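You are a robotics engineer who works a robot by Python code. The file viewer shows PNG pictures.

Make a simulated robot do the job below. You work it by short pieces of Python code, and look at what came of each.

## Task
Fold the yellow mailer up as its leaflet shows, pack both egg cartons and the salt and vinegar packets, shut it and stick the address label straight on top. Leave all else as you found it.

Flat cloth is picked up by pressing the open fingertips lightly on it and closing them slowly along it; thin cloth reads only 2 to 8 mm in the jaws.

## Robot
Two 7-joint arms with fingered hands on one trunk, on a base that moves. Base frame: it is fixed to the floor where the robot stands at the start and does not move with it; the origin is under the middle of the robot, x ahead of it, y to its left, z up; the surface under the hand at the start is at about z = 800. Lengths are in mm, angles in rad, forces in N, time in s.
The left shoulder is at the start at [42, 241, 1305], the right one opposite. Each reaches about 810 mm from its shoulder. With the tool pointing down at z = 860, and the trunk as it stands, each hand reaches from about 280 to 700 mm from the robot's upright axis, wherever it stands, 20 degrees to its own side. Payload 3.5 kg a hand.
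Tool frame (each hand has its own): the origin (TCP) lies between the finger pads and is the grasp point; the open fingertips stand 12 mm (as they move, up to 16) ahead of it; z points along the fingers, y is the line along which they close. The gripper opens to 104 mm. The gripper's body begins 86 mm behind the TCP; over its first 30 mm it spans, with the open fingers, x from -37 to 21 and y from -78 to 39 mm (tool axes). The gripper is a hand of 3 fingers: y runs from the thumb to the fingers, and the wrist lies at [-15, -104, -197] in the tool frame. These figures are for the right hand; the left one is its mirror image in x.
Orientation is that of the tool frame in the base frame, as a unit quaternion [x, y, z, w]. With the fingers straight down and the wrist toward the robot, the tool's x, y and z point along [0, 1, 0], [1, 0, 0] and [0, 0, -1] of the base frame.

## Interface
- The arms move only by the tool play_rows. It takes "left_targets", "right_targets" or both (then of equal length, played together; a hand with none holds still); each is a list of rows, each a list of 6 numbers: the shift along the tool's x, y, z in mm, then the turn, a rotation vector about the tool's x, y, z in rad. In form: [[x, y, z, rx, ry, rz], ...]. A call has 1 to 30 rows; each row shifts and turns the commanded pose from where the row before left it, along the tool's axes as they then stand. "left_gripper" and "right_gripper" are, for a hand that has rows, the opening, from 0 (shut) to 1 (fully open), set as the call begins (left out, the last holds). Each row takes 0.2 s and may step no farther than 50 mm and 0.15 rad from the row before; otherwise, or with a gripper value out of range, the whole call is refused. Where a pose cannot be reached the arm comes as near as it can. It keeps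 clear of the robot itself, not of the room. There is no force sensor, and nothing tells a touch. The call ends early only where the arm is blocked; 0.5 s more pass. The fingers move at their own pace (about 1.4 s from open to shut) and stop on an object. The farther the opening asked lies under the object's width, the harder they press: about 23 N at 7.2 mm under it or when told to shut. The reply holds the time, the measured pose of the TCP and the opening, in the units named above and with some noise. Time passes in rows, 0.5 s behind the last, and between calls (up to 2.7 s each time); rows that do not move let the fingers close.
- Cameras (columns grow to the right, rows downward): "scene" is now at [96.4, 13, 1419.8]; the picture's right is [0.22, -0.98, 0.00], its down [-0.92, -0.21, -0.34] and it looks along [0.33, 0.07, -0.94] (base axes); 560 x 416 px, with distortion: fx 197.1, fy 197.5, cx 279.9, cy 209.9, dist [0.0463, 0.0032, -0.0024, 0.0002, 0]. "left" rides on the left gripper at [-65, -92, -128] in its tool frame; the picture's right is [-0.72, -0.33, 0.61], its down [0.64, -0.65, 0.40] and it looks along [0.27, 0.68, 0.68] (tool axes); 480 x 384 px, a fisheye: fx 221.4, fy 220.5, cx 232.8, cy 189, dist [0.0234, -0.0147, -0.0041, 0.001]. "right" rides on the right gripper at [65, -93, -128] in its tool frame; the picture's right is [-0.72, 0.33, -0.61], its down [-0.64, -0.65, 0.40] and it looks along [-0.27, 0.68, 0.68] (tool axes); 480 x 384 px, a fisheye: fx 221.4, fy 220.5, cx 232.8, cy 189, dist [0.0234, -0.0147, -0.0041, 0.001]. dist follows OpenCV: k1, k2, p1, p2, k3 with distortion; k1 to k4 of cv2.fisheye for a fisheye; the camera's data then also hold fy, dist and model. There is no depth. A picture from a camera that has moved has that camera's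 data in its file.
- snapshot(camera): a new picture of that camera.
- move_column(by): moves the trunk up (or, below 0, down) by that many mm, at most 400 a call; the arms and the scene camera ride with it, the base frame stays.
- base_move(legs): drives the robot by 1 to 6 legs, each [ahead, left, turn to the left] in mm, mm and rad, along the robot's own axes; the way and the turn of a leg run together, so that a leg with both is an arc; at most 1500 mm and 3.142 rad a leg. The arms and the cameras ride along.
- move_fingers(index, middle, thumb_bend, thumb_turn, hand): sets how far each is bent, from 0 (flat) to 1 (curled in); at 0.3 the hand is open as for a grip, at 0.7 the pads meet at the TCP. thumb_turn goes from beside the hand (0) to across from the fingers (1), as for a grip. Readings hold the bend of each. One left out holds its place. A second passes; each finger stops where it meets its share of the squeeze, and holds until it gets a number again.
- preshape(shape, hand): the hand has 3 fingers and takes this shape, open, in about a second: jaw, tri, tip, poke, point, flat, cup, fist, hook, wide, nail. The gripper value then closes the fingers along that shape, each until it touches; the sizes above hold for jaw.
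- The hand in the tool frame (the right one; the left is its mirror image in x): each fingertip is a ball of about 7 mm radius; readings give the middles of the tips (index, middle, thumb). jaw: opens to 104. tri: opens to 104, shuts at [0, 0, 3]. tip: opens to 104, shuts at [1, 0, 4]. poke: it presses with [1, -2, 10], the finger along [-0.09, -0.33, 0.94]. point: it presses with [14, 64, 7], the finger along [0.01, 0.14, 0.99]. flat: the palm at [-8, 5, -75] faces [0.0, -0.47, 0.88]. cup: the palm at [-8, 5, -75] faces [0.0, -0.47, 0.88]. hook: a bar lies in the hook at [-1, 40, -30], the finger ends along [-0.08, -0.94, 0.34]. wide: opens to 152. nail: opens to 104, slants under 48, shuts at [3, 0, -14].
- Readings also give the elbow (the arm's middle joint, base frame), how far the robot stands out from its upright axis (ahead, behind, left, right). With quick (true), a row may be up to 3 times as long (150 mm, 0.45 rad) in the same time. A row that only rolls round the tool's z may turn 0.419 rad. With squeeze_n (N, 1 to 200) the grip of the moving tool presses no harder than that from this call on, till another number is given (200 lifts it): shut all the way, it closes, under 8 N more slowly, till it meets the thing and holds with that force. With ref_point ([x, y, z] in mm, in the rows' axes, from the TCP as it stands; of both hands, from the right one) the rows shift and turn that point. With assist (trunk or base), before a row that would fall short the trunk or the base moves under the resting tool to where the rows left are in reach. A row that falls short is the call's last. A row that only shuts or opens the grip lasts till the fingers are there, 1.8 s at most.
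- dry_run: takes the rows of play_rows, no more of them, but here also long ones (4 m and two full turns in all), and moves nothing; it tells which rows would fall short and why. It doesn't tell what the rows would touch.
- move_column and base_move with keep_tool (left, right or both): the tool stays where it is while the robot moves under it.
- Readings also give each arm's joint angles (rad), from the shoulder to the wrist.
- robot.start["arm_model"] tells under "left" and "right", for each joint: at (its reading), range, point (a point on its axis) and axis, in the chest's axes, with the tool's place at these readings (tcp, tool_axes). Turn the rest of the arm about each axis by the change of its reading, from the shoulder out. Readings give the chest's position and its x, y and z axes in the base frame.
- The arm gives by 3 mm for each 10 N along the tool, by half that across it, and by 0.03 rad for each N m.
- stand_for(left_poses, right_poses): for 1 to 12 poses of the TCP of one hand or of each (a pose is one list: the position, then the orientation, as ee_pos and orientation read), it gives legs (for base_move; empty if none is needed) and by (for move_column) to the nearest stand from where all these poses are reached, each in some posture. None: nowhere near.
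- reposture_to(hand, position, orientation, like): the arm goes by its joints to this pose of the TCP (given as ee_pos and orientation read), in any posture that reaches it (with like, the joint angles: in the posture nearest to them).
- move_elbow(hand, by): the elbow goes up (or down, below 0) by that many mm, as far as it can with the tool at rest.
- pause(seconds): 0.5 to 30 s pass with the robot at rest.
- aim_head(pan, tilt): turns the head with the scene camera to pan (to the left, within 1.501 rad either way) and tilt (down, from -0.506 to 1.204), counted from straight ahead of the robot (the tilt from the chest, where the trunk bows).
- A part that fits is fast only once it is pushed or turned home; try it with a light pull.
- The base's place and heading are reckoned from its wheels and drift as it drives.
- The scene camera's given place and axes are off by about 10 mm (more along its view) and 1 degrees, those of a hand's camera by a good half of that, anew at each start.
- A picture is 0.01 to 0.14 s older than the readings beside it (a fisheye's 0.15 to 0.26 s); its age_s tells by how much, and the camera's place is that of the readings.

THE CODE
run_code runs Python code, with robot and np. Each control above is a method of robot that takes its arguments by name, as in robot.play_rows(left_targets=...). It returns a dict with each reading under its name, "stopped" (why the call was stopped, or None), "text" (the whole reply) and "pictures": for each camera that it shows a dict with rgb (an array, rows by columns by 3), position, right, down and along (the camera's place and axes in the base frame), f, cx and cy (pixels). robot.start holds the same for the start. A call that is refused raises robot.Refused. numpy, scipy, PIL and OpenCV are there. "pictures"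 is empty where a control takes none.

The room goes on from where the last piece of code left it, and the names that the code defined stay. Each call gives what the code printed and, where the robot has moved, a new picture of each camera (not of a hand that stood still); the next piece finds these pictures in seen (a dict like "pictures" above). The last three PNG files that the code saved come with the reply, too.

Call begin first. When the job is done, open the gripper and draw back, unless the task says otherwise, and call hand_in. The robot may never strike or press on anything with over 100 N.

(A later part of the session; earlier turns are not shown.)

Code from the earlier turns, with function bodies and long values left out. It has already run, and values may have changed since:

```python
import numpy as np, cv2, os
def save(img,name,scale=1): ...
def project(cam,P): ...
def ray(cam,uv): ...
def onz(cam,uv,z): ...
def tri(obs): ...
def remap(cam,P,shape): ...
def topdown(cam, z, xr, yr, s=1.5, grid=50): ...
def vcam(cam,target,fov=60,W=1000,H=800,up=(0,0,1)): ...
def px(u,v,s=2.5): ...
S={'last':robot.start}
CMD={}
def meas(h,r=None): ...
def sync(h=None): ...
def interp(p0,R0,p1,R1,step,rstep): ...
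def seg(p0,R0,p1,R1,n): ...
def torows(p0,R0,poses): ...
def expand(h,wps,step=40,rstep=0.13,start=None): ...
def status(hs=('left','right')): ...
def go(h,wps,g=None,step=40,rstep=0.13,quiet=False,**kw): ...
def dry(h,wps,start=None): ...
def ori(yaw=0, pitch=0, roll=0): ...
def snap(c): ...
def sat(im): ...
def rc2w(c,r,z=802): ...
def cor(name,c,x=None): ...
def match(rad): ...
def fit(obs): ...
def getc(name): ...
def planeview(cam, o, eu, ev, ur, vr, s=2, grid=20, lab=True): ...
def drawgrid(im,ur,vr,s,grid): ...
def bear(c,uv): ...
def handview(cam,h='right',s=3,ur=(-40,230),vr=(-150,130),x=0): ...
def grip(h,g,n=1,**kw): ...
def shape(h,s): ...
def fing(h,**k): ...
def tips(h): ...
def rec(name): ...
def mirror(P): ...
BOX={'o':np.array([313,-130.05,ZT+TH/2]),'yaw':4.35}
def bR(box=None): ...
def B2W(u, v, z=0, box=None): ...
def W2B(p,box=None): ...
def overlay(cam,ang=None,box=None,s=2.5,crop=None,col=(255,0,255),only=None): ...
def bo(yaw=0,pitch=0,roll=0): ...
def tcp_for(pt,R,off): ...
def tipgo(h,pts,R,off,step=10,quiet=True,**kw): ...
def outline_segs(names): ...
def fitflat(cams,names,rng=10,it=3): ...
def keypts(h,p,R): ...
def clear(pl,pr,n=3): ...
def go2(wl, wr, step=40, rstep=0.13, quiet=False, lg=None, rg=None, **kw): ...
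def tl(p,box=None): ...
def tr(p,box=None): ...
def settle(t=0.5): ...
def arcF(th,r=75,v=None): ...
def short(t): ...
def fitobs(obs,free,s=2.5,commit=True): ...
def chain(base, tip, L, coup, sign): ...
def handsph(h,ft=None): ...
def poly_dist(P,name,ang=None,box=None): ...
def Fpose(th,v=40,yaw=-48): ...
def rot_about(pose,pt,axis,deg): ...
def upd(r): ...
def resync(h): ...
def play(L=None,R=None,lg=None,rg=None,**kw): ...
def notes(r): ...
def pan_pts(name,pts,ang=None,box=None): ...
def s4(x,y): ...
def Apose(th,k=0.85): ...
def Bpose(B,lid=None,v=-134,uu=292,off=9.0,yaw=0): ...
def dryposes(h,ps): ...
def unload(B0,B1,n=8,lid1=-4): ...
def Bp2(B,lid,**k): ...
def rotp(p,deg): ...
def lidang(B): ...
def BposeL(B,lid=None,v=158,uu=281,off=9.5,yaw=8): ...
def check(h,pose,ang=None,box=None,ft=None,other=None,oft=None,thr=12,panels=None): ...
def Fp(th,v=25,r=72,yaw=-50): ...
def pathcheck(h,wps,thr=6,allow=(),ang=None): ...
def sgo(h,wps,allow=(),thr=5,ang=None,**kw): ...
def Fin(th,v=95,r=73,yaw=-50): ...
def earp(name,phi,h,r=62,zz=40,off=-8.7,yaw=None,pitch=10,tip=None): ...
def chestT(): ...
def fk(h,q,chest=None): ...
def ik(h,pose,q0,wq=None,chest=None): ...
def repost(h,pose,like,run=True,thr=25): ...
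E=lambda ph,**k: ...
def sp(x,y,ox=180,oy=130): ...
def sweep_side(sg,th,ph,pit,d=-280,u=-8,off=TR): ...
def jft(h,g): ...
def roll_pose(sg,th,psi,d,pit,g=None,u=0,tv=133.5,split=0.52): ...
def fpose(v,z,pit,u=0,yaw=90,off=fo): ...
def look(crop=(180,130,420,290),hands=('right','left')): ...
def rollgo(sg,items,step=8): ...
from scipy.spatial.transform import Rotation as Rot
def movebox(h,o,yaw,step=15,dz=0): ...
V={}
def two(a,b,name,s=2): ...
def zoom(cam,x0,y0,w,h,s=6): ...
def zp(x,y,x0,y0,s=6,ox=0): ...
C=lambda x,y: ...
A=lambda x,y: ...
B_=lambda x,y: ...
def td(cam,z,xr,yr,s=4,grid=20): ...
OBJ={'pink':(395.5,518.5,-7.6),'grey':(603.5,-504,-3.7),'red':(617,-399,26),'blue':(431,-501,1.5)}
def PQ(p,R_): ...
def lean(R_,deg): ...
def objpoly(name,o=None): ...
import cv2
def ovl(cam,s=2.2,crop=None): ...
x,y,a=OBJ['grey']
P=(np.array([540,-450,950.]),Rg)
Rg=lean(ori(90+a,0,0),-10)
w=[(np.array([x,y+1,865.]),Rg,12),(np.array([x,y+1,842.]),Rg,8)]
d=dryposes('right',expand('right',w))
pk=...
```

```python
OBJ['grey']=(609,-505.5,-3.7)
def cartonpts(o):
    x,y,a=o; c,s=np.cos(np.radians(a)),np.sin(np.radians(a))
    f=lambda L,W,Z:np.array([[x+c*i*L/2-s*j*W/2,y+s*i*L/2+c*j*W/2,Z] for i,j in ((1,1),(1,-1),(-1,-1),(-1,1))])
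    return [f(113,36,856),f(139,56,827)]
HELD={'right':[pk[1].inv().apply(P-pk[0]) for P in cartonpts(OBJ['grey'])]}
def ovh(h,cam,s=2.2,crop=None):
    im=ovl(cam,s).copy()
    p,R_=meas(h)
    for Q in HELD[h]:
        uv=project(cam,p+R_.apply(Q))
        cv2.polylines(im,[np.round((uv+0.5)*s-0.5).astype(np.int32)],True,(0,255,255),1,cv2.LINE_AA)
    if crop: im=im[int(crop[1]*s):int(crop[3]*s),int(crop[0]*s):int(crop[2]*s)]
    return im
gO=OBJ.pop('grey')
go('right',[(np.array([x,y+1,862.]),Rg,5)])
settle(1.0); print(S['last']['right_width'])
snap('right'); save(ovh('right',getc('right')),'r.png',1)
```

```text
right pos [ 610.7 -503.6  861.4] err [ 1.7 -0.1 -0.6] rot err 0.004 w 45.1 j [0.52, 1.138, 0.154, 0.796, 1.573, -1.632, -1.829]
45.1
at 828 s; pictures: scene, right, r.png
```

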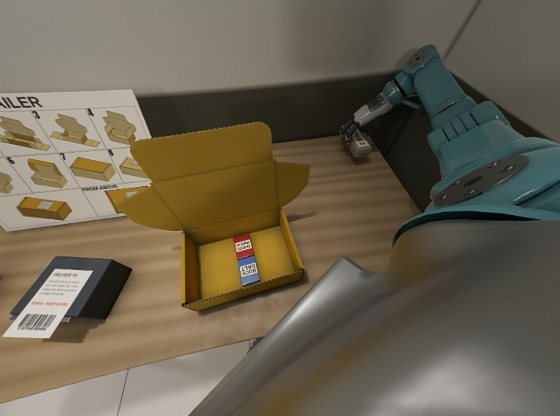

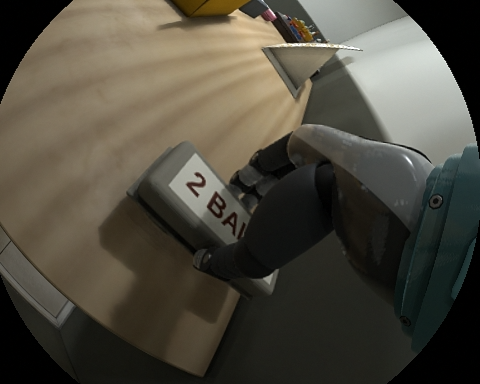

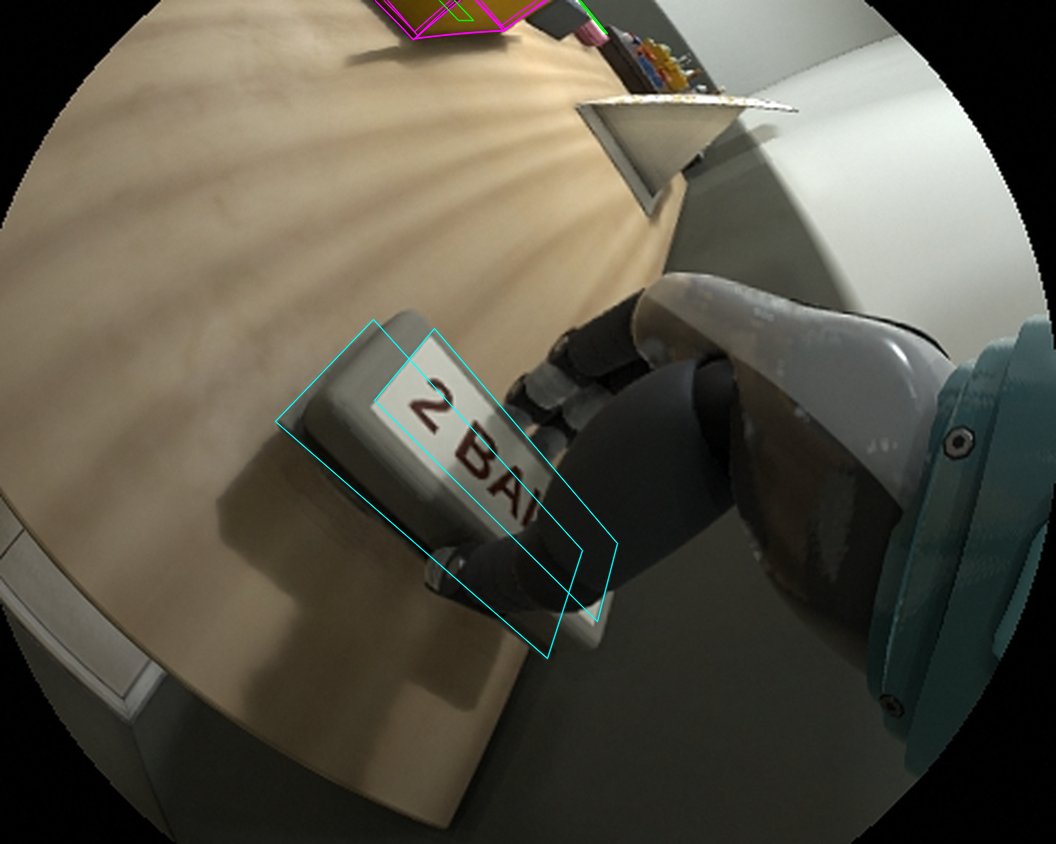

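```python
cg=pk[1].inv().apply(np.array([609,-505.5,800.])-pk[0])   # carton bottom centre in tool axes
Rz=lambda d:Rot.from_euler('z',d,degrees=True)
Rp=Rz(BOX['yaw']+3.7)*Rg
def cpose(u,v,z): return (tcp_for(B2W(u,v,z),Rp,cg),Rp)
go('right',[(np.array([600,-490,900.]),Rg,15),(np.array([500,-420,920.]),Rp,20),(np.array([380,-390,940.]),Rp,20)])
upd(robot.move_column(by=170,keep_tool='right')); CMD['left']=meas('left'); CMD['right']=meas('right')
w=[cpose(-15,-290,105)+(20,),cpose(-10,-150,105)+(20,),cpose(2,-57,100)+(15,)]
w2=[cpose(3,-57,50)+(10,),cpose(4,-57,3)+(6,)]
print(pathcheck('right',w+w2,thr=20),dryposes('right',expand('right',w+w2)))
```

```text
right pos [ 378.9 -388.9  940.1] err [-1.1  1.1  0.1] rot err 0.005 w 45.0 j [-0.557, 0.717, 1.199, 2.246, 1.773, -1.73, -1.129]
Traceback (most recent call last):
  File "code176", line 10, in <module>
    print(pathcheck('right',w+w2,thr=20),dryposes('right',expand('right',w+w2)))
                                         ~~~~~~~~^^^^^^^^^^^^^^^^^^^^^^^^^^^^^^
  File "code72", line 3, in dryposes
    return short(robot.dry_run(**{h+'_targets':torows(*CMD[h],[(np.array(p[0],float),p[1]) for p in ps])})['text'])
                 ~~~~~~~~~~~~~^^^^^^^^^^^^^^^^^^^^^^^^^^^^^^^^^^^^^^^^^^^^^^^^^^^^^^^^^^^^^^^^^^^^^^^^^^^^
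Refused: the rows must be a list of 1 to 30 entries
at 835 s; pictures: scene, right, left
```

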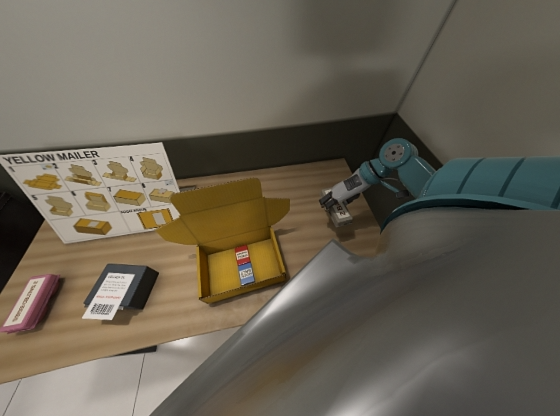

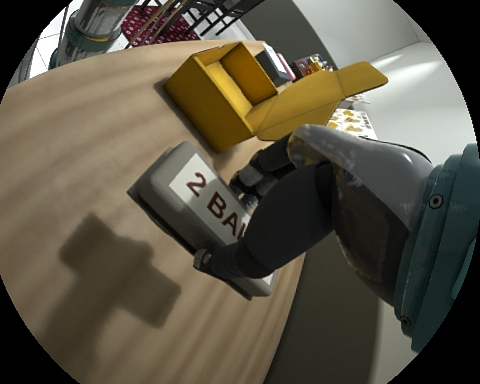

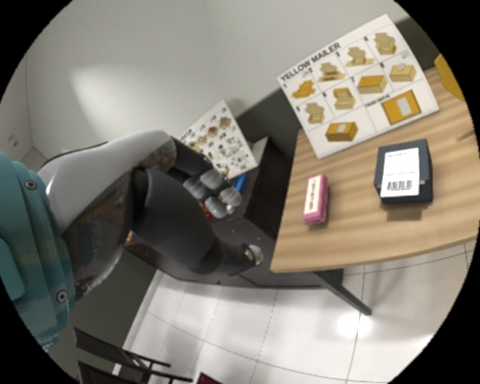

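```python
def dry(h,w): return dryposes(h,expand(h,[x[:2] for x in w]))
d=dry('right',w+w2); print(pathcheck('right',w+w2,thr=20),d)
if d=='ok':
    go('right',w); settle(0.7)
    snap('right'); snap('scene'); save(ovh('right',getc('right')),'r.png',1); save(ovh('right',getc('scene'),6,(180,200,320,320)),'s.png',1)
    print([W2B(q) for q in meas('right')[0]+meas('right')[1].apply(HELD['right'][1])])
```

```text
{'th3-bR': 10.2, 'th3-IR': 10.2, 'th2-bR': 8.5, 'th2-IR': 8.4, 'th2-SR': 15.4, 'th3-SR': 17.2, 'th3-eBR': 12.7, 'th2-eBR': 11.7, 'th2-eFR': 10.8, 'th3-eFR': 12.4, 'th1-bR': 9.4, 'th1-IR': 9.4, 'th1-SR': 15.8, 'th1-eFR': 16.9} ok
right pos [ 320.5 -105.   943.1] err [0.1 1.1 1. ] rot err 0.006 w 44.0 j [-0.197, 0.239, -0.122, 2.309, 0.59, -1.459, -0.84]
[array([ 70.2, -27.7, 127.9]), array([ 70.7, -83.7, 127.6]), array([-68.3, -84.8, 127.1]), array([-68.8, -28.8, 127.3])]
at 840 s; pictures: scene, right, r.png, s.png
```

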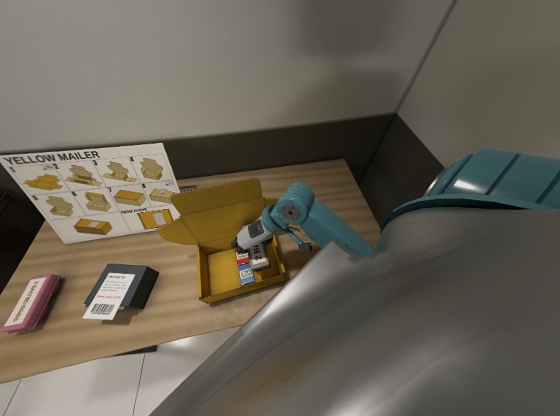

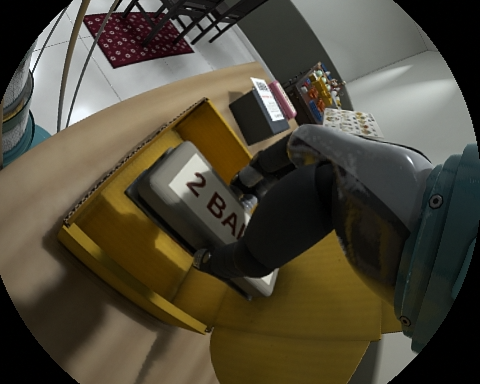

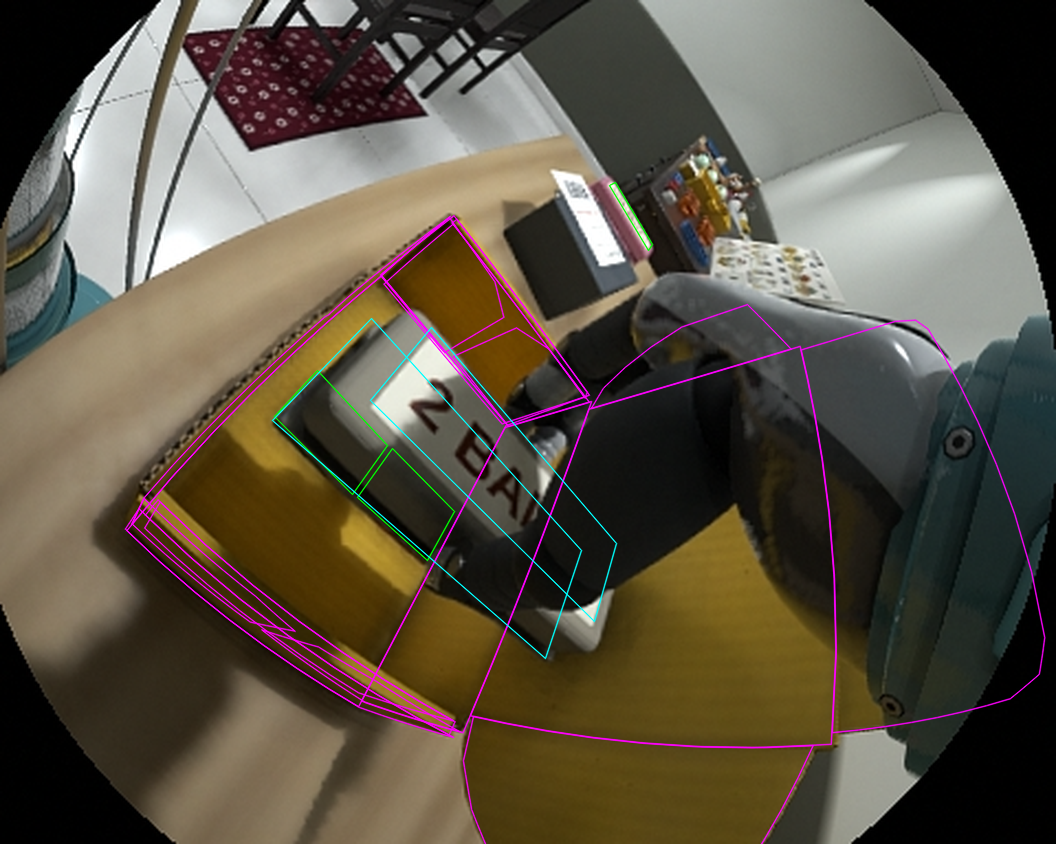

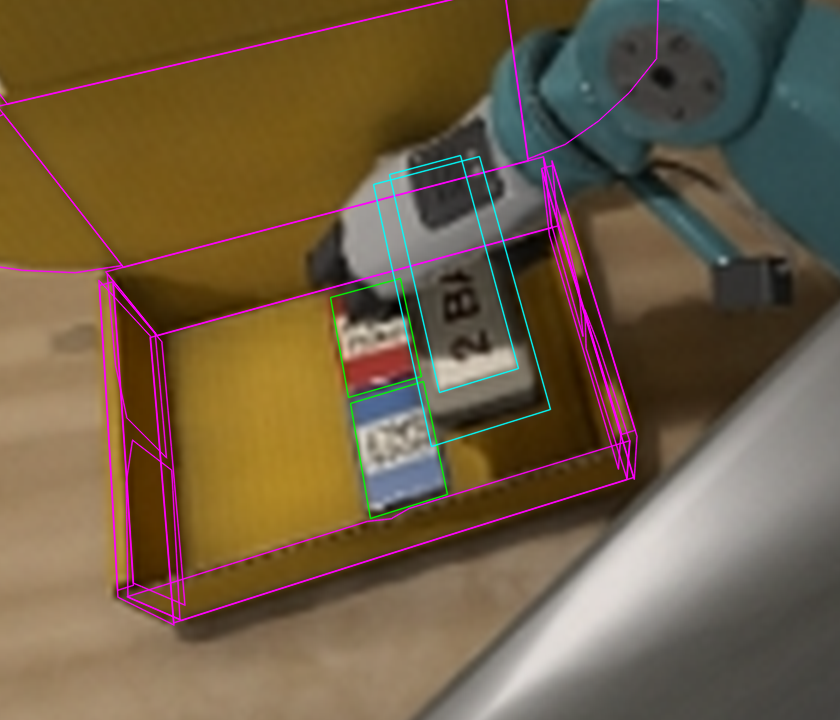

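```python
go('right',[cpose(2.5,-57.5,50)+(10,),cpose(3,-57.5,14)+(7,)])
settle(0.5); snap('right'); save(ovh('right',getc('right')),'r0.png',1)
print([W2B(q) for q in meas('right')[0]+meas('right')[1].apply(HELD['right'][1])])
go('right',[cpose(4,-57.5,2.5)+(3,)])
settle(0.5); snap('right'); save(ovh('right',getc('right')),'r.png',1)
print([W2B(q) for q in meas('right')[0]+meas('right')[1].apply(HELD['right'][1])])
```

```text
right pos [ 320.9 -106.3  857.1] err [-0.5  0.3  1. ] rot err 0.007 w 44.7 j [-0.257, 0.243, -0.157, 2.044, 0.599, -1.169, -0.993]
[array([ 71.5, -28.8,  41.7]), array([ 72. , -84.8,  41.4]), array([-67. , -85.9,  41.1]), array([-67.5, -29.9,  41.4])]
right pos [ 321.2 -106.   845.9] err [-1.2  0.6  1.3] rot err 0.008 w 44.7 j [-0.257, 0.243, -0.162, 2.002, 0.606, -1.131, -1.016]
[array([ 72.1, -28.5,  31.2]), array([ 72.6, -84.5,  30.9]), array([-66.4, -85.6,  30.4]), array([-66.9, -29.6,  30.6])]
at 845 s; pictures: scene, right, r0.png, r.png
```

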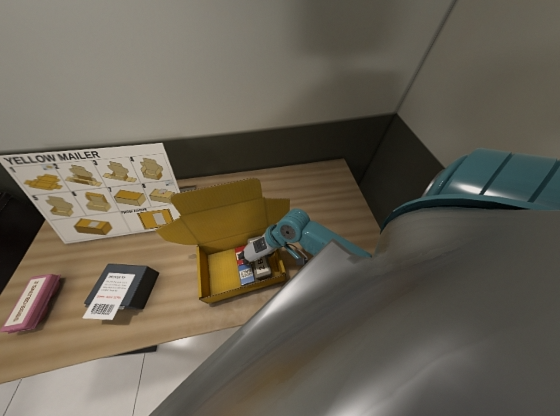

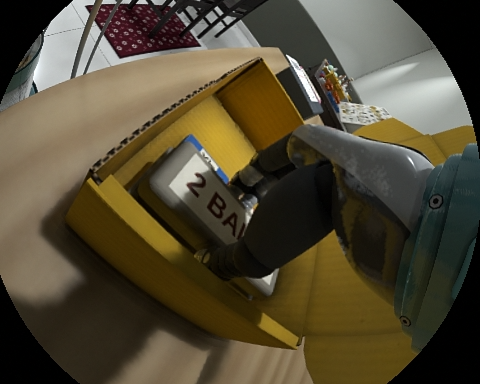

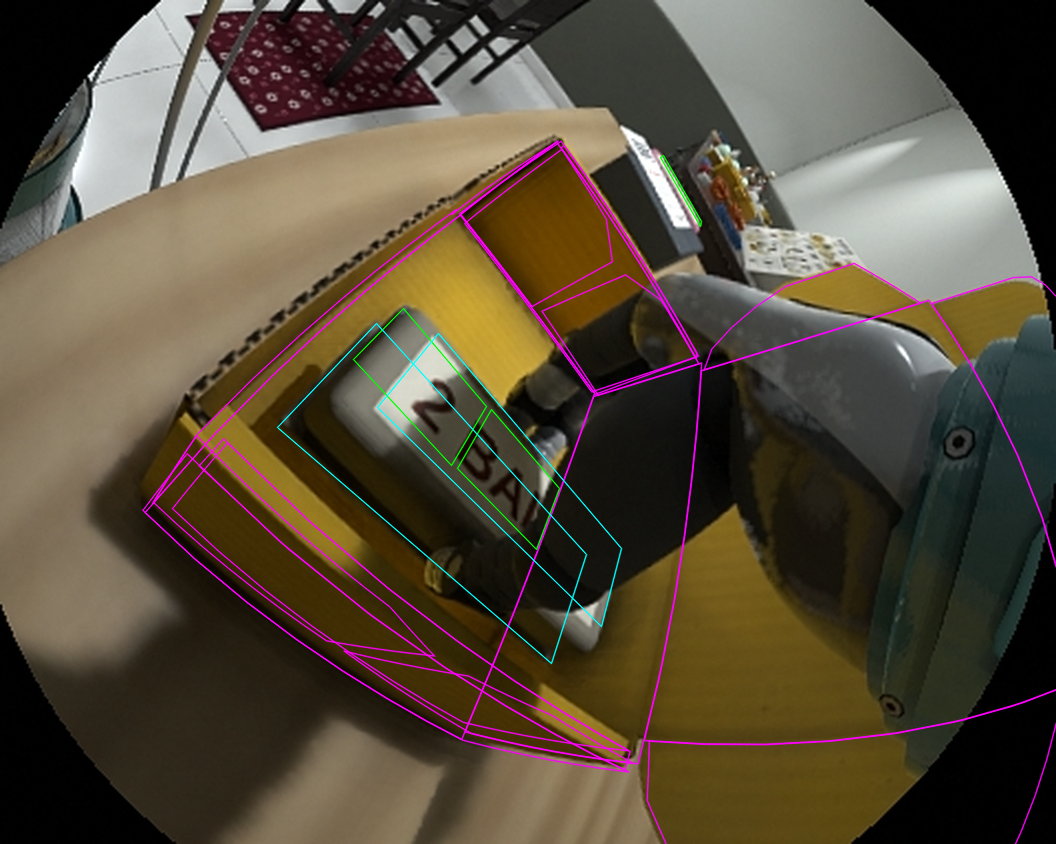

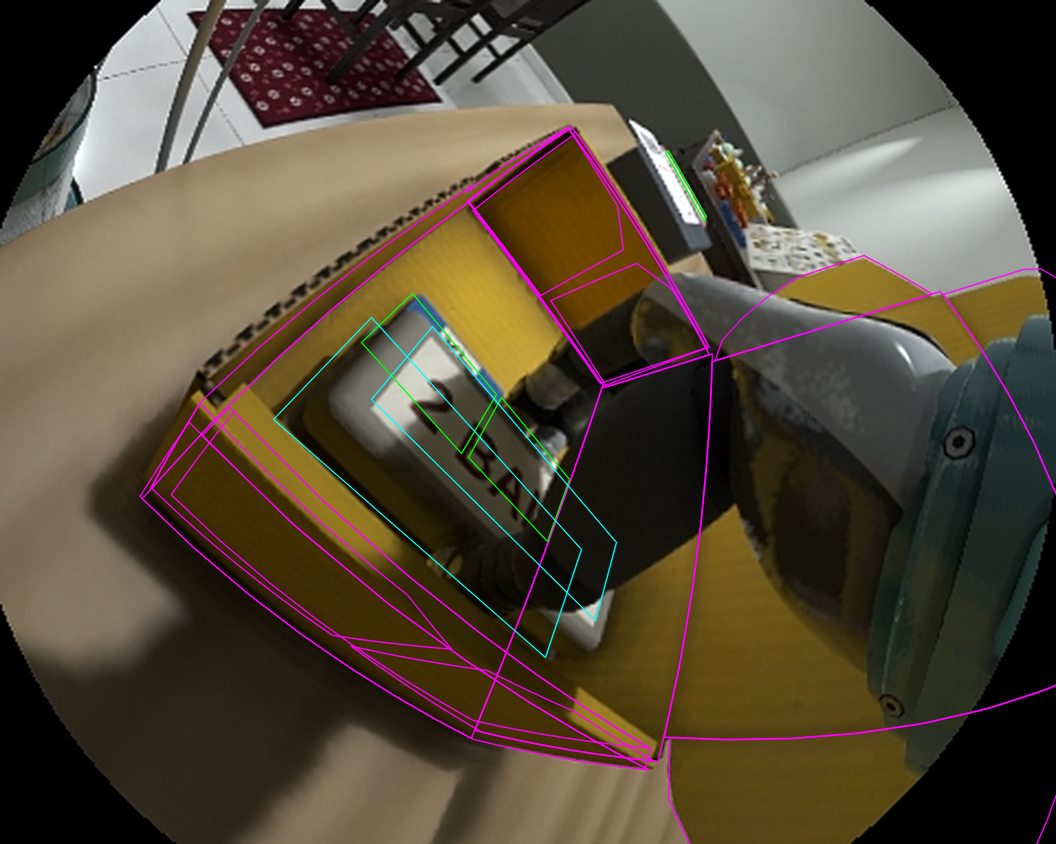

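```python
go('right',[cpose(4.5,-57,1.0)+(2,)])
grip('right',0.55)
p,R_=CMD['right']
go('right',[(p+[0,0,15],R_,5),(p+[0,0,45],R_,10),(p+[0,0,85],R_,20)])
go('right',[(B2W(-10,-190,150),Rp)])
OBJ['grey']=tuple(B2W(3.5,-57,0)[:2])+(BOX['yaw'],)
settle(0.5); snap('right'); snap('scene'); save(ovl(getc('right')),'r.png',1); save(ovl(getc('scene'),6,(180,200,320,320)),'s.png',1)
```

```text
right pos [ 322.7 -105.8  844.7] err [-0.2  0.3  1.6] rot err 0.008 w 45.1 j [-0.253, 0.241, -0.164, 1.998, 0.604, -1.133, -1.014]
right pos [ 322.7 -105.2  929.1] err [-0.2  0.9  1. ] rot err 0.008 w 56.7 j [-0.208, 0.25, -0.124, 2.264, 0.597, -1.407, -0.864]
right pos [ 306.8 -239.   951.2] err [0.6 1.9 1.2] rot err 0.010 w 56.7 j [-0.576, 0.449, 0.33, 2.405, 1.028, -1.328, -1.051]
at 850 s; pictures: scene, right, r.png, s.png
```

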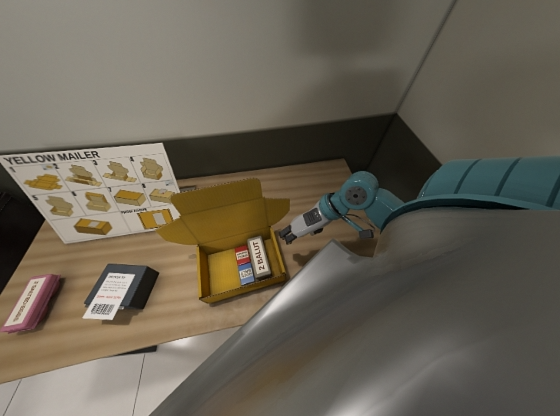

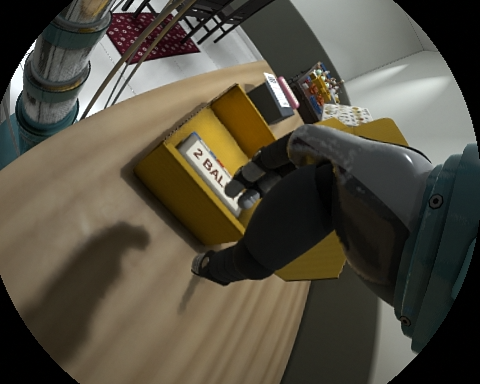

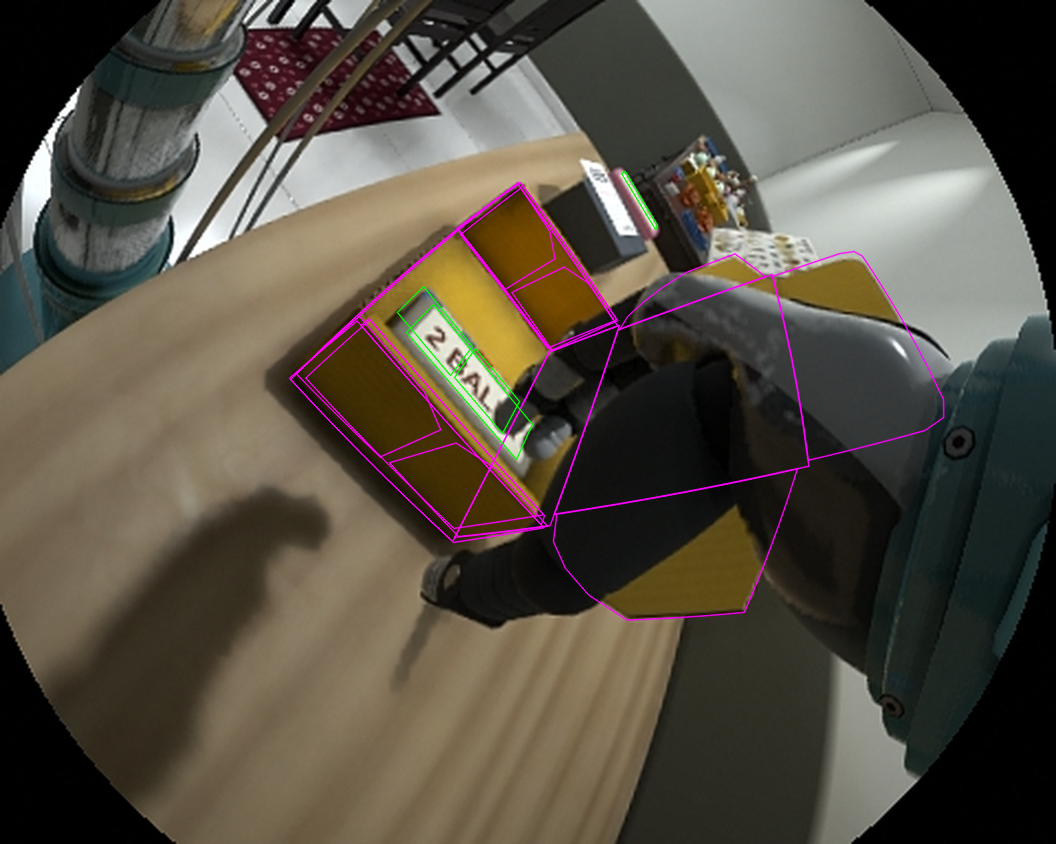

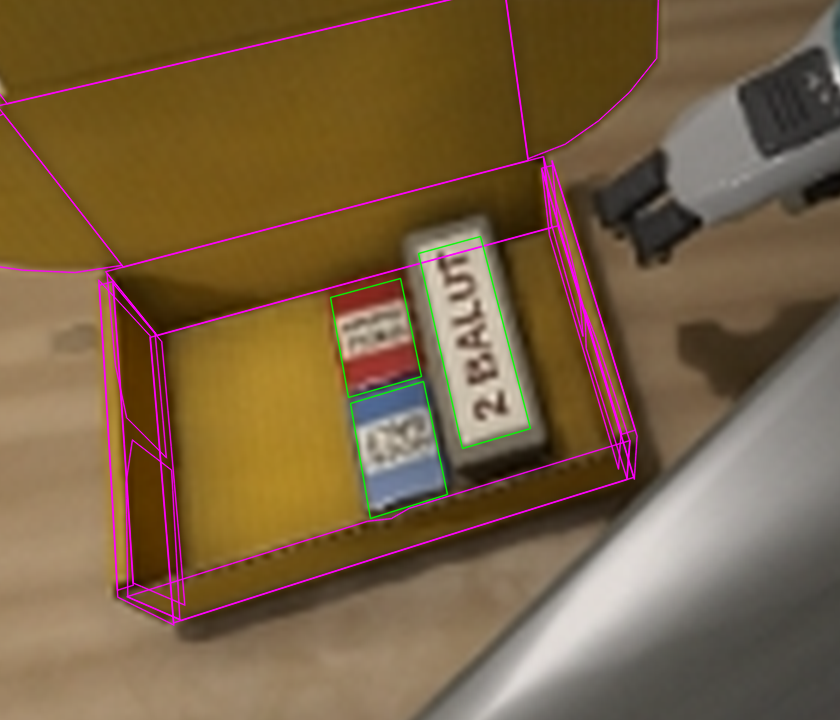

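```python
print(onz(V['s'],np.array([178,292.]),0),onz(V['s'],np.array([346,319.]),0))
w=[(np.array([270,-340,980.]),ori(60,0,0))]
print(dry('right',w)); go('right',w)
```

```text
[[284.7 616.6   0. ]] [[ 131.  -496.8    0. ]]
ok
right pos [ 269.7 -340.1  979.8] err [-0.3 -0.1 -0.2] rot err 0.008 w 56.7 j [-0.855, 0.25, 0.799, 2.48, 1.23, -1.34, -0.855]
at 851 s; pictures: scene, right
```

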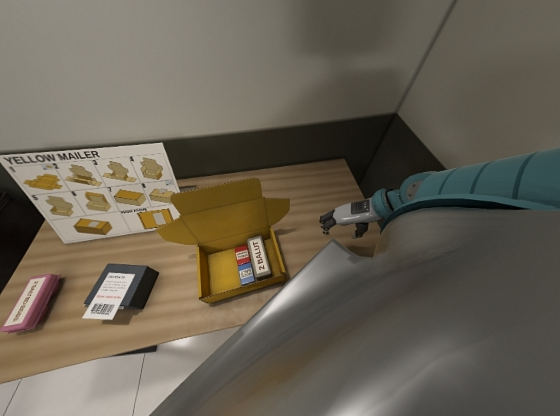

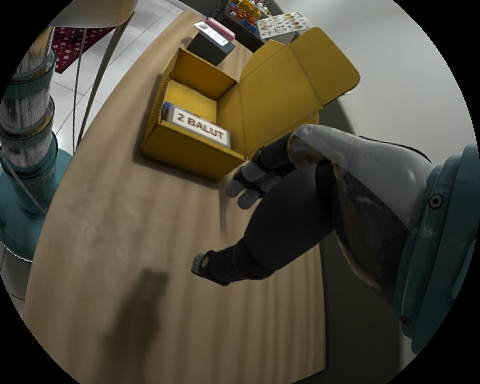

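```python
def drive(x,y,th,keep=None,turn_first=True):
    x0,y0,t0=S['last']['robot x, y, heading']
    t=th if turn_first else t0
    d=np.array([x-x0,y-y0]); c,s=np.cos(t),np.sin(t)
    tr=[float(c*d[0]+s*d[1]),float(-s*d[0]+c*d[1]),0.0]; tn=[0.0,0.0,float(th-t0)]
    legs=[tn,tr] if turn_first else [tr,tn]
    legs=[l for l in legs if abs(l[0])+abs(l[1])>2 or abs(l[2])>0.01]
    r=robot.base_move(legs=legs,**({'keep_tool':keep} if keep else {})); upd(r)
    CMD['left']=meas('left'); CMD['right']=meas('right')
    print(r['stopped'],S['last']['robot x, y, heading'],CMD['left'][0],CMD['right'][0])
drive(-50,150,-0.1,keep='right')
upd(robot.aim_head(pan=0.15,tilt=1.0))
snap('scene'); snap('left')
save(ovl(getc('scene'),4,(110,130,440,320)),'s.png',1); save(ovl(getc('left')),'l.png',1)
print(S['last']['left_joint angles'],S['last']['left_elbow'])
```

```text
None [-48.5, 149.2, -0.107] [ 345.3  541.9 1129.3] [ 268.  -338.9  980.3]
[1.047, 2.053, -1.421, 2.429, 0.398, -0.408, 1.276] [-44.4, 673.9, 1399.0]
at 863 s; pictures: scene, left, s.png, l.png
```

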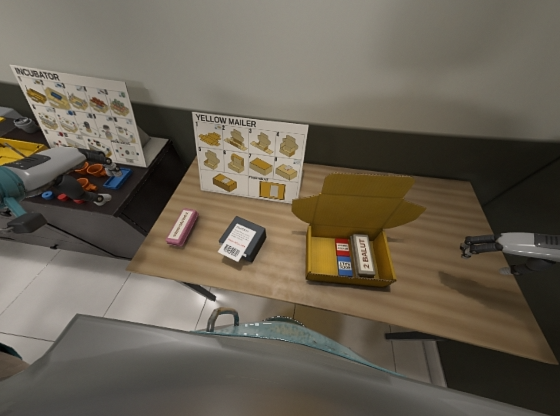

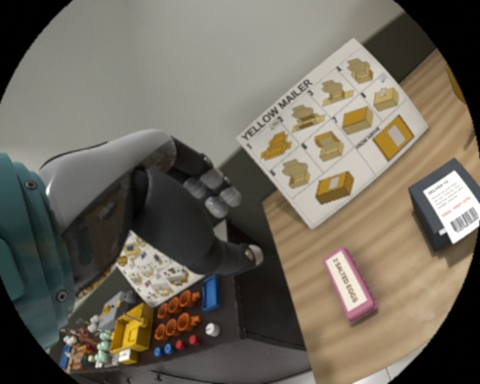

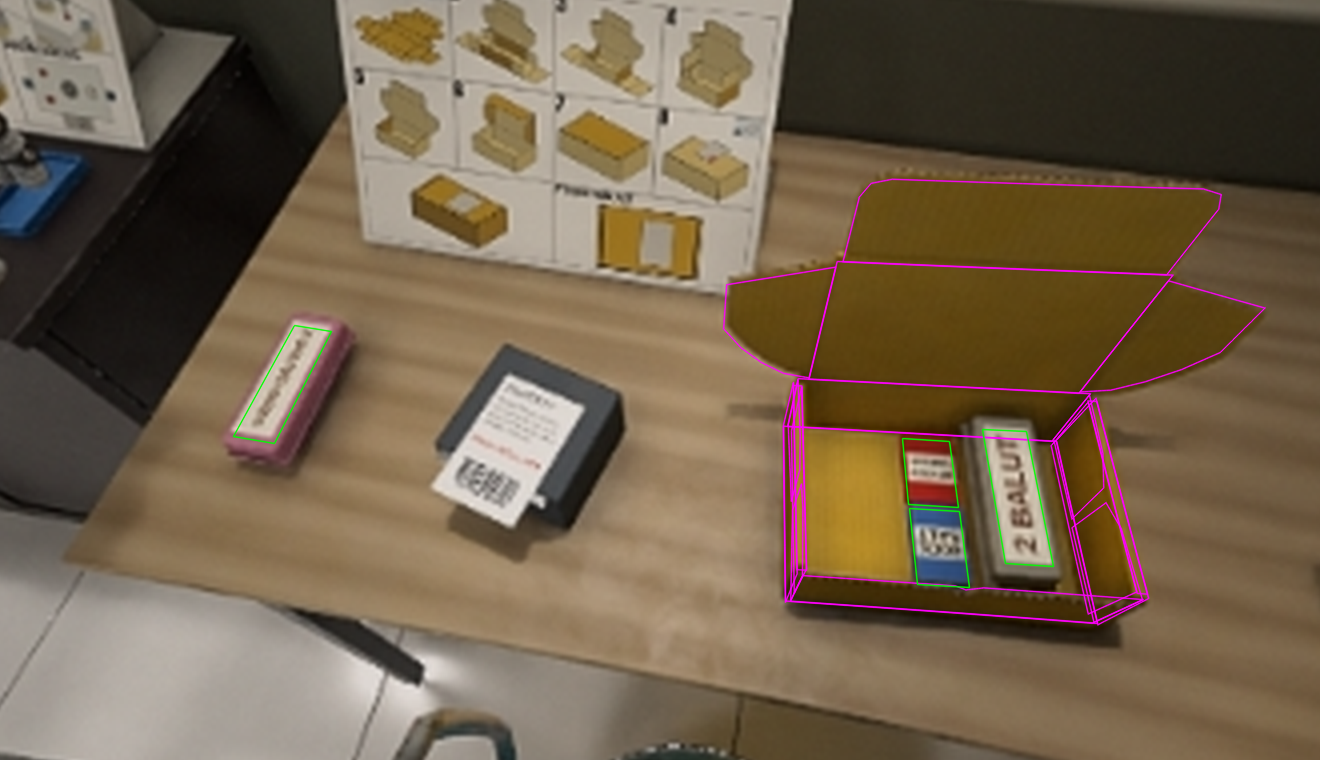

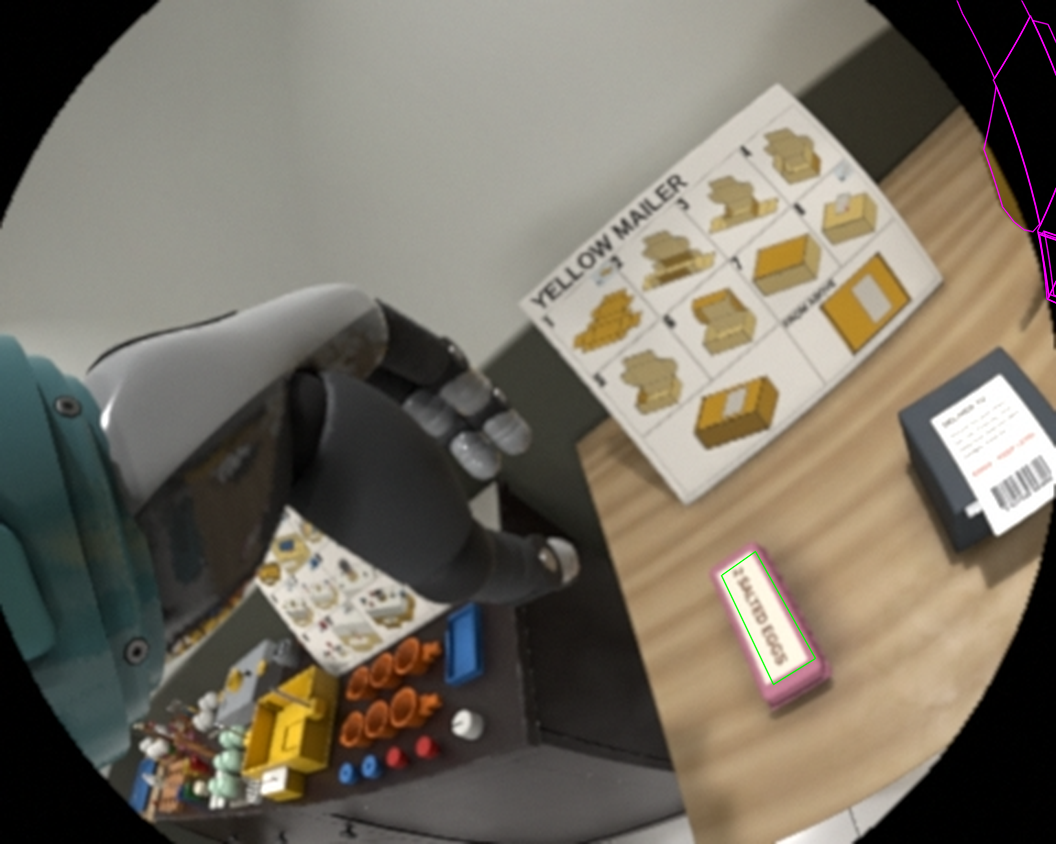

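```python
w=[(np.array([350,500,1010.]),ori(-45,5,0))]
print(dry('left',w)); go('left',w)
upd(robot.move_elbow(hand='left',by=-200)); CMD['left']=meas('left')
print(S['last']['left_joint angles'],S['last']['left_elbow'])
x,y,a=OBJ['pink']
for ln in (0,8):
    R_=lean(ori(-90+a,0,0),ln); Rq=lean(bo(-90),ln)
    print(ln,R_.apply([15,-104,-197]),dry('left',[(np.array([x,y,940.]),R_),(np.array([x,y,842.]),R_),(np.array([x,y,950.]),R_),(B2W(0,250,150),Rq),(B2W(0,53,150),Rq),(B2W(0,53,45),Rq)])[:300])
```

```text
ok
left pos [ 350.8  498.8 1011.8] err [ 0.8 -1.2  1.8] rot err 0.004 w 39.9 j [-0.414, 1.977, -0.387, 2.004, 0.52, 0.183, 0.892]
NOTE: None ['left hand out of reach, approached as far as the arm can: row 1']
[0.478, 1.7, -1.0, 2.016, -1.15, 0.342, 2.391] [58.2, 684.0, 1349.6]
Traceback (most recent call last):
  File "code182", line 9, in <module>
    print(ln,R_.apply([15,-104,-197]),dry('left',[(np.array([x,y,940.]),R_),(np.array([x,y,842.]),R_),(np.array([x,y,950.]),R_),(B2W(0,250,150),Rq),(B2W(0,53,150),Rq),(B2W(0,53,45),Rq)])[:300])
                                      ~~~^^^^^^^^^^^^^^^^^^^^^^^^^^^^^^^^^^^^^^^^^^^^^^^^^^^^^^^^^^^^^^^^^^^^^^^^^^^^^^^^^^^^^^^^^^^^^^^^^^^^^^^^^^^^^^^^^^^^^^^^^^^^^^^^^^^^^^^^^^^^^^^^^
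  File "code177", line 2, in dry
    def dry(h,w): return dryposes(h,expand(h,[x[:2] for x in w]))
                         ~~~~~~~~^^^^^^^^^^^^^^^^^^^^^^^^^^^^^^^^
  File "code72", line 3, in dryposes
    return short(robot.dry_run(**{h+'_targets':torows(*CMD[h],[(np.array(p[0],float),p[1]) for p in ps])})['text'])
                 ~~~~~~~~~~~~~^^^^^^^^^^^^^^^^^^^^^^^^^^^^^^^^^^^^^^^^^^^^^^^^^^^^^^^^^^^^^^^^^^^^^^^^^^^^
Refused: the rows must be a list of 1 to 30 entries
at 868 s; pictures: scene, left
```

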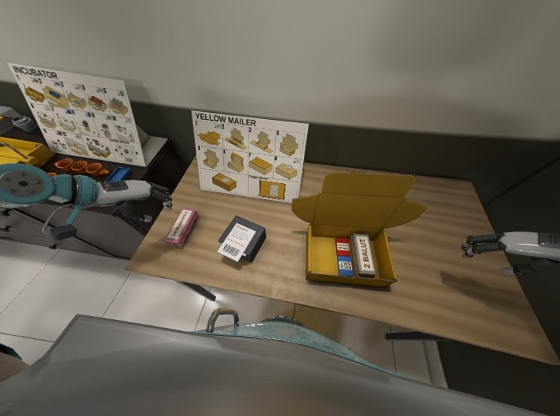

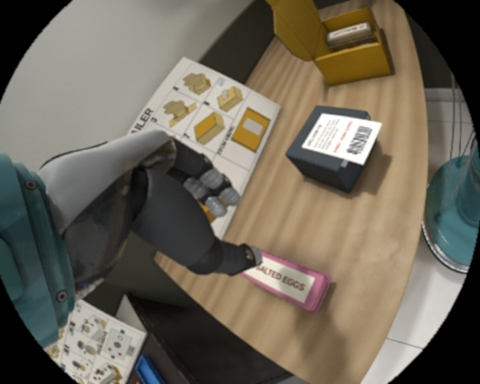

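```python
def dry(h,w,step=60):
    ps=expand(h,[x[:2] for x in w],step=step,rstep=0.2)
    if len(ps)>30: ps=expand(h,[x[:2] for x in w],step=step*2,rstep=0.4)
    return dryposes(h,ps)
P=(np.array([330,480,1040.]),ori(-45,5,0))
print(repost('left',P,[0.6,0.95,-0.7,1.9,1.3,-1.1,-0.3],run=False))
```

```text
ik [-0.4  0.9  0.5  2.2  1.4 -1.2 -0.5] 0.070 tcp range [ 330.   416.9 1011.9] [ 501.7  498.8 1123.8] {}
False
at 868 s; pictures: none, as the robot has not moved
```

```python
print(repost('left',P,[0.6,0.95,-0.7,1.9,1.3,-1.1,-0.3],run=True))
print(S['last']['left_joint angles'],S['last']['left_elbow'],meas('left')[0],CMD['left'][0])
for ln in (0,8):
    R_=lean(ori(-90+a,0,0),ln); Rq=lean(bo(-90),ln)
    print(ln,R_.apply([15,-104,-197]),dry('left',[(np.array([x,y,940.]),R_),(np.array([x,y,842.]),R_),(np.array([x,y,950.]),R_),(B2W(0,250,150),Rq),(B2W(0,53,150),Rq),(B2W(0,53,45),Rq)])[:300])
```

```text
ik [-0.4  0.9  0.5  2.2  1.4 -1.2 -0.5] 0.070 tcp range [ 330.   416.9 1011.9] [ 501.7  498.8 1123.8] {}
left pos [ 330.5  479.5 1039.7] err [ 0.5 -0.5 -0.3] rot err 0.005 w 40.3 j [-0.398, 0.894, 0.52, 2.178, 1.37, -1.22, -0.483]
True
[-0.398, 0.894, 0.52, 2.178, 1.37, -1.22, -0.483] [-9.0, 635.1, 1159.6] [ 330.5  479.5 1039.7] [ 330.  480. 1040.]
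0 [ 28.6 101.1 197. ] ok
8 [  1.3 104.7 197.2] ok
at 871 s; pictures: scene, left
```

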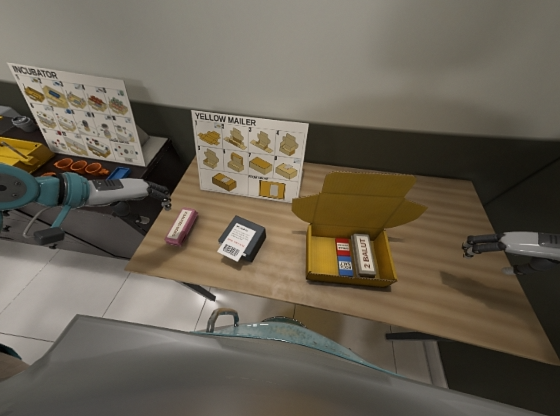

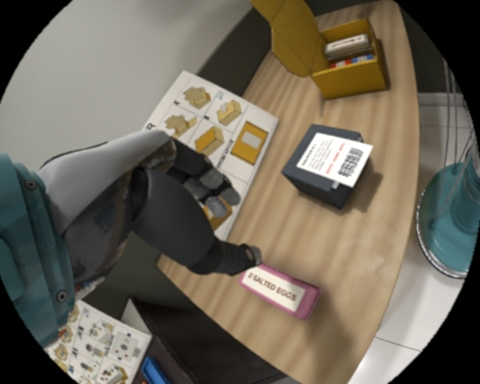

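```python
Rk=lean(ori(-90+a,0,0),8)
grip('left',0.8)
go('left',[(np.array([x,y,950.]),Rk),(np.array([x,y,890.]),Rk,15)])
print(S['last']['left_elbow'])
settle(0.7); snap('left'); lc=getc('left'); save(ovl(lc),'l.png',1)
save(np.hstack([td(lc,856,(300,490),(460,580)),td(lc,827,(300,490),(460,580))]),'t.png',1)
```

```text
left pos [395.7 518.6 891. ] err [0.2 0.1 1. ] rot err 0.005 w 84.5 j [0.326, 0.829, -0.216, 1.189, 1.527, -1.456, -1.869]
[122.2, 595.5, 1144.9]
at 876 s; pictures: scene, left, l.png, t.png
```

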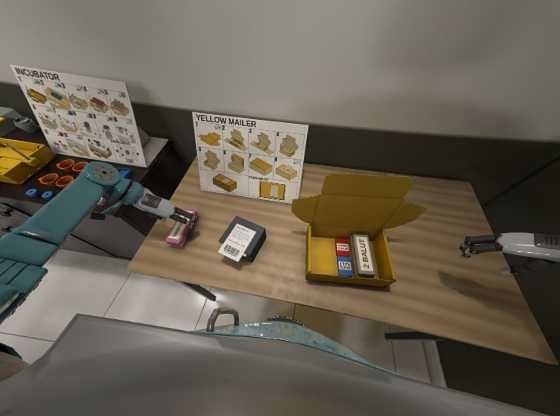

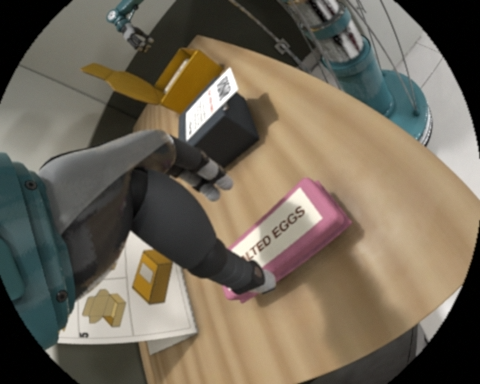

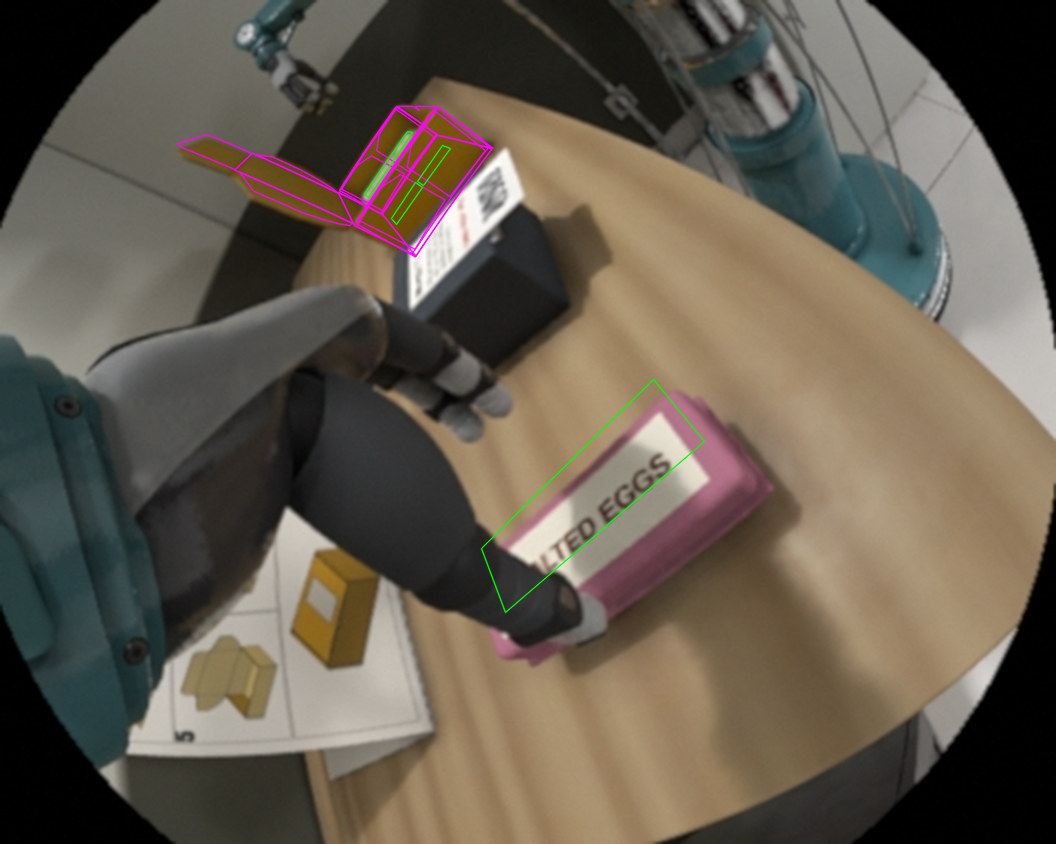

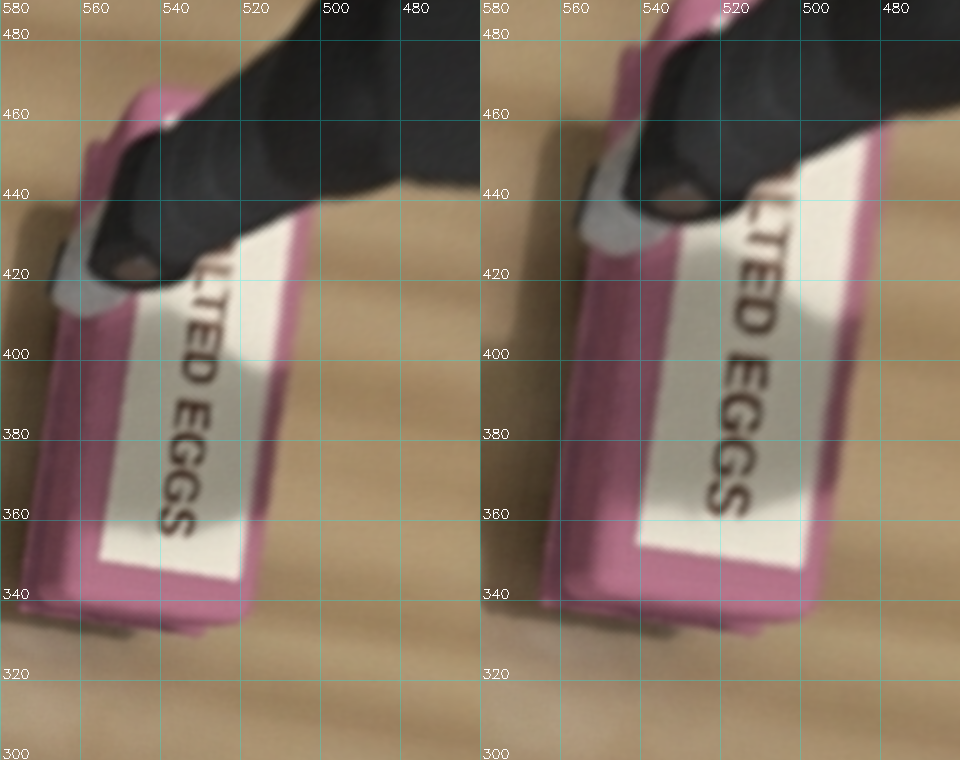

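```python
OBJ['pink']=(403.5,528.5,-7.6); x,y,a=OBJ['pink']
go('left',[(np.array([x,y,880.]),Rk,10),(np.array([x,y,860.]),Rk,10),(np.array([x,y,841.]),Rk,7)])
grip('left',0.0,squeeze_n=10); settle(0.5)
pk=meas('left'); print(S['last']['left_width'],tips('left'),pk[0])
HELD['left']=[pk[1].inv().apply(P-pk[0]) for P in cartonpts(OBJ['pink'])]
snap('left'); save(ovh('left',getc('left')),'l0.png',1)
pO=OBJ.pop('pink')
go('left',[(np.array([x,y,862.]),Rk,5)])
settle(1.0); print(S['last']['left_width'])
snap('left'); save(ovh('left',getc('left')),'l.png',1)
```

```text
left pos [403.5 529.4 840.6] err [ 0.   0.9 -0.4] rot err 0.005 w 84.5 j [0.443, 0.731, -0.272, 0.88, 1.475, -1.426, -2.073]
46.8 [[394.3 498.4 835.8]
 [410.6 497.  838. ]
 [407.6 559.4 837.1]] [403.3 529.3 840.4]
left pos [403.6 529.4 860.9] err [ 0.1  0.9 -1.1] rot err 0.004 w 46.7 j [0.41, 0.77, -0.251, 0.988, 1.489, -1.449, -1.998]
46.7
at 883 s; pictures: scene, left, l0.png, l.png
```

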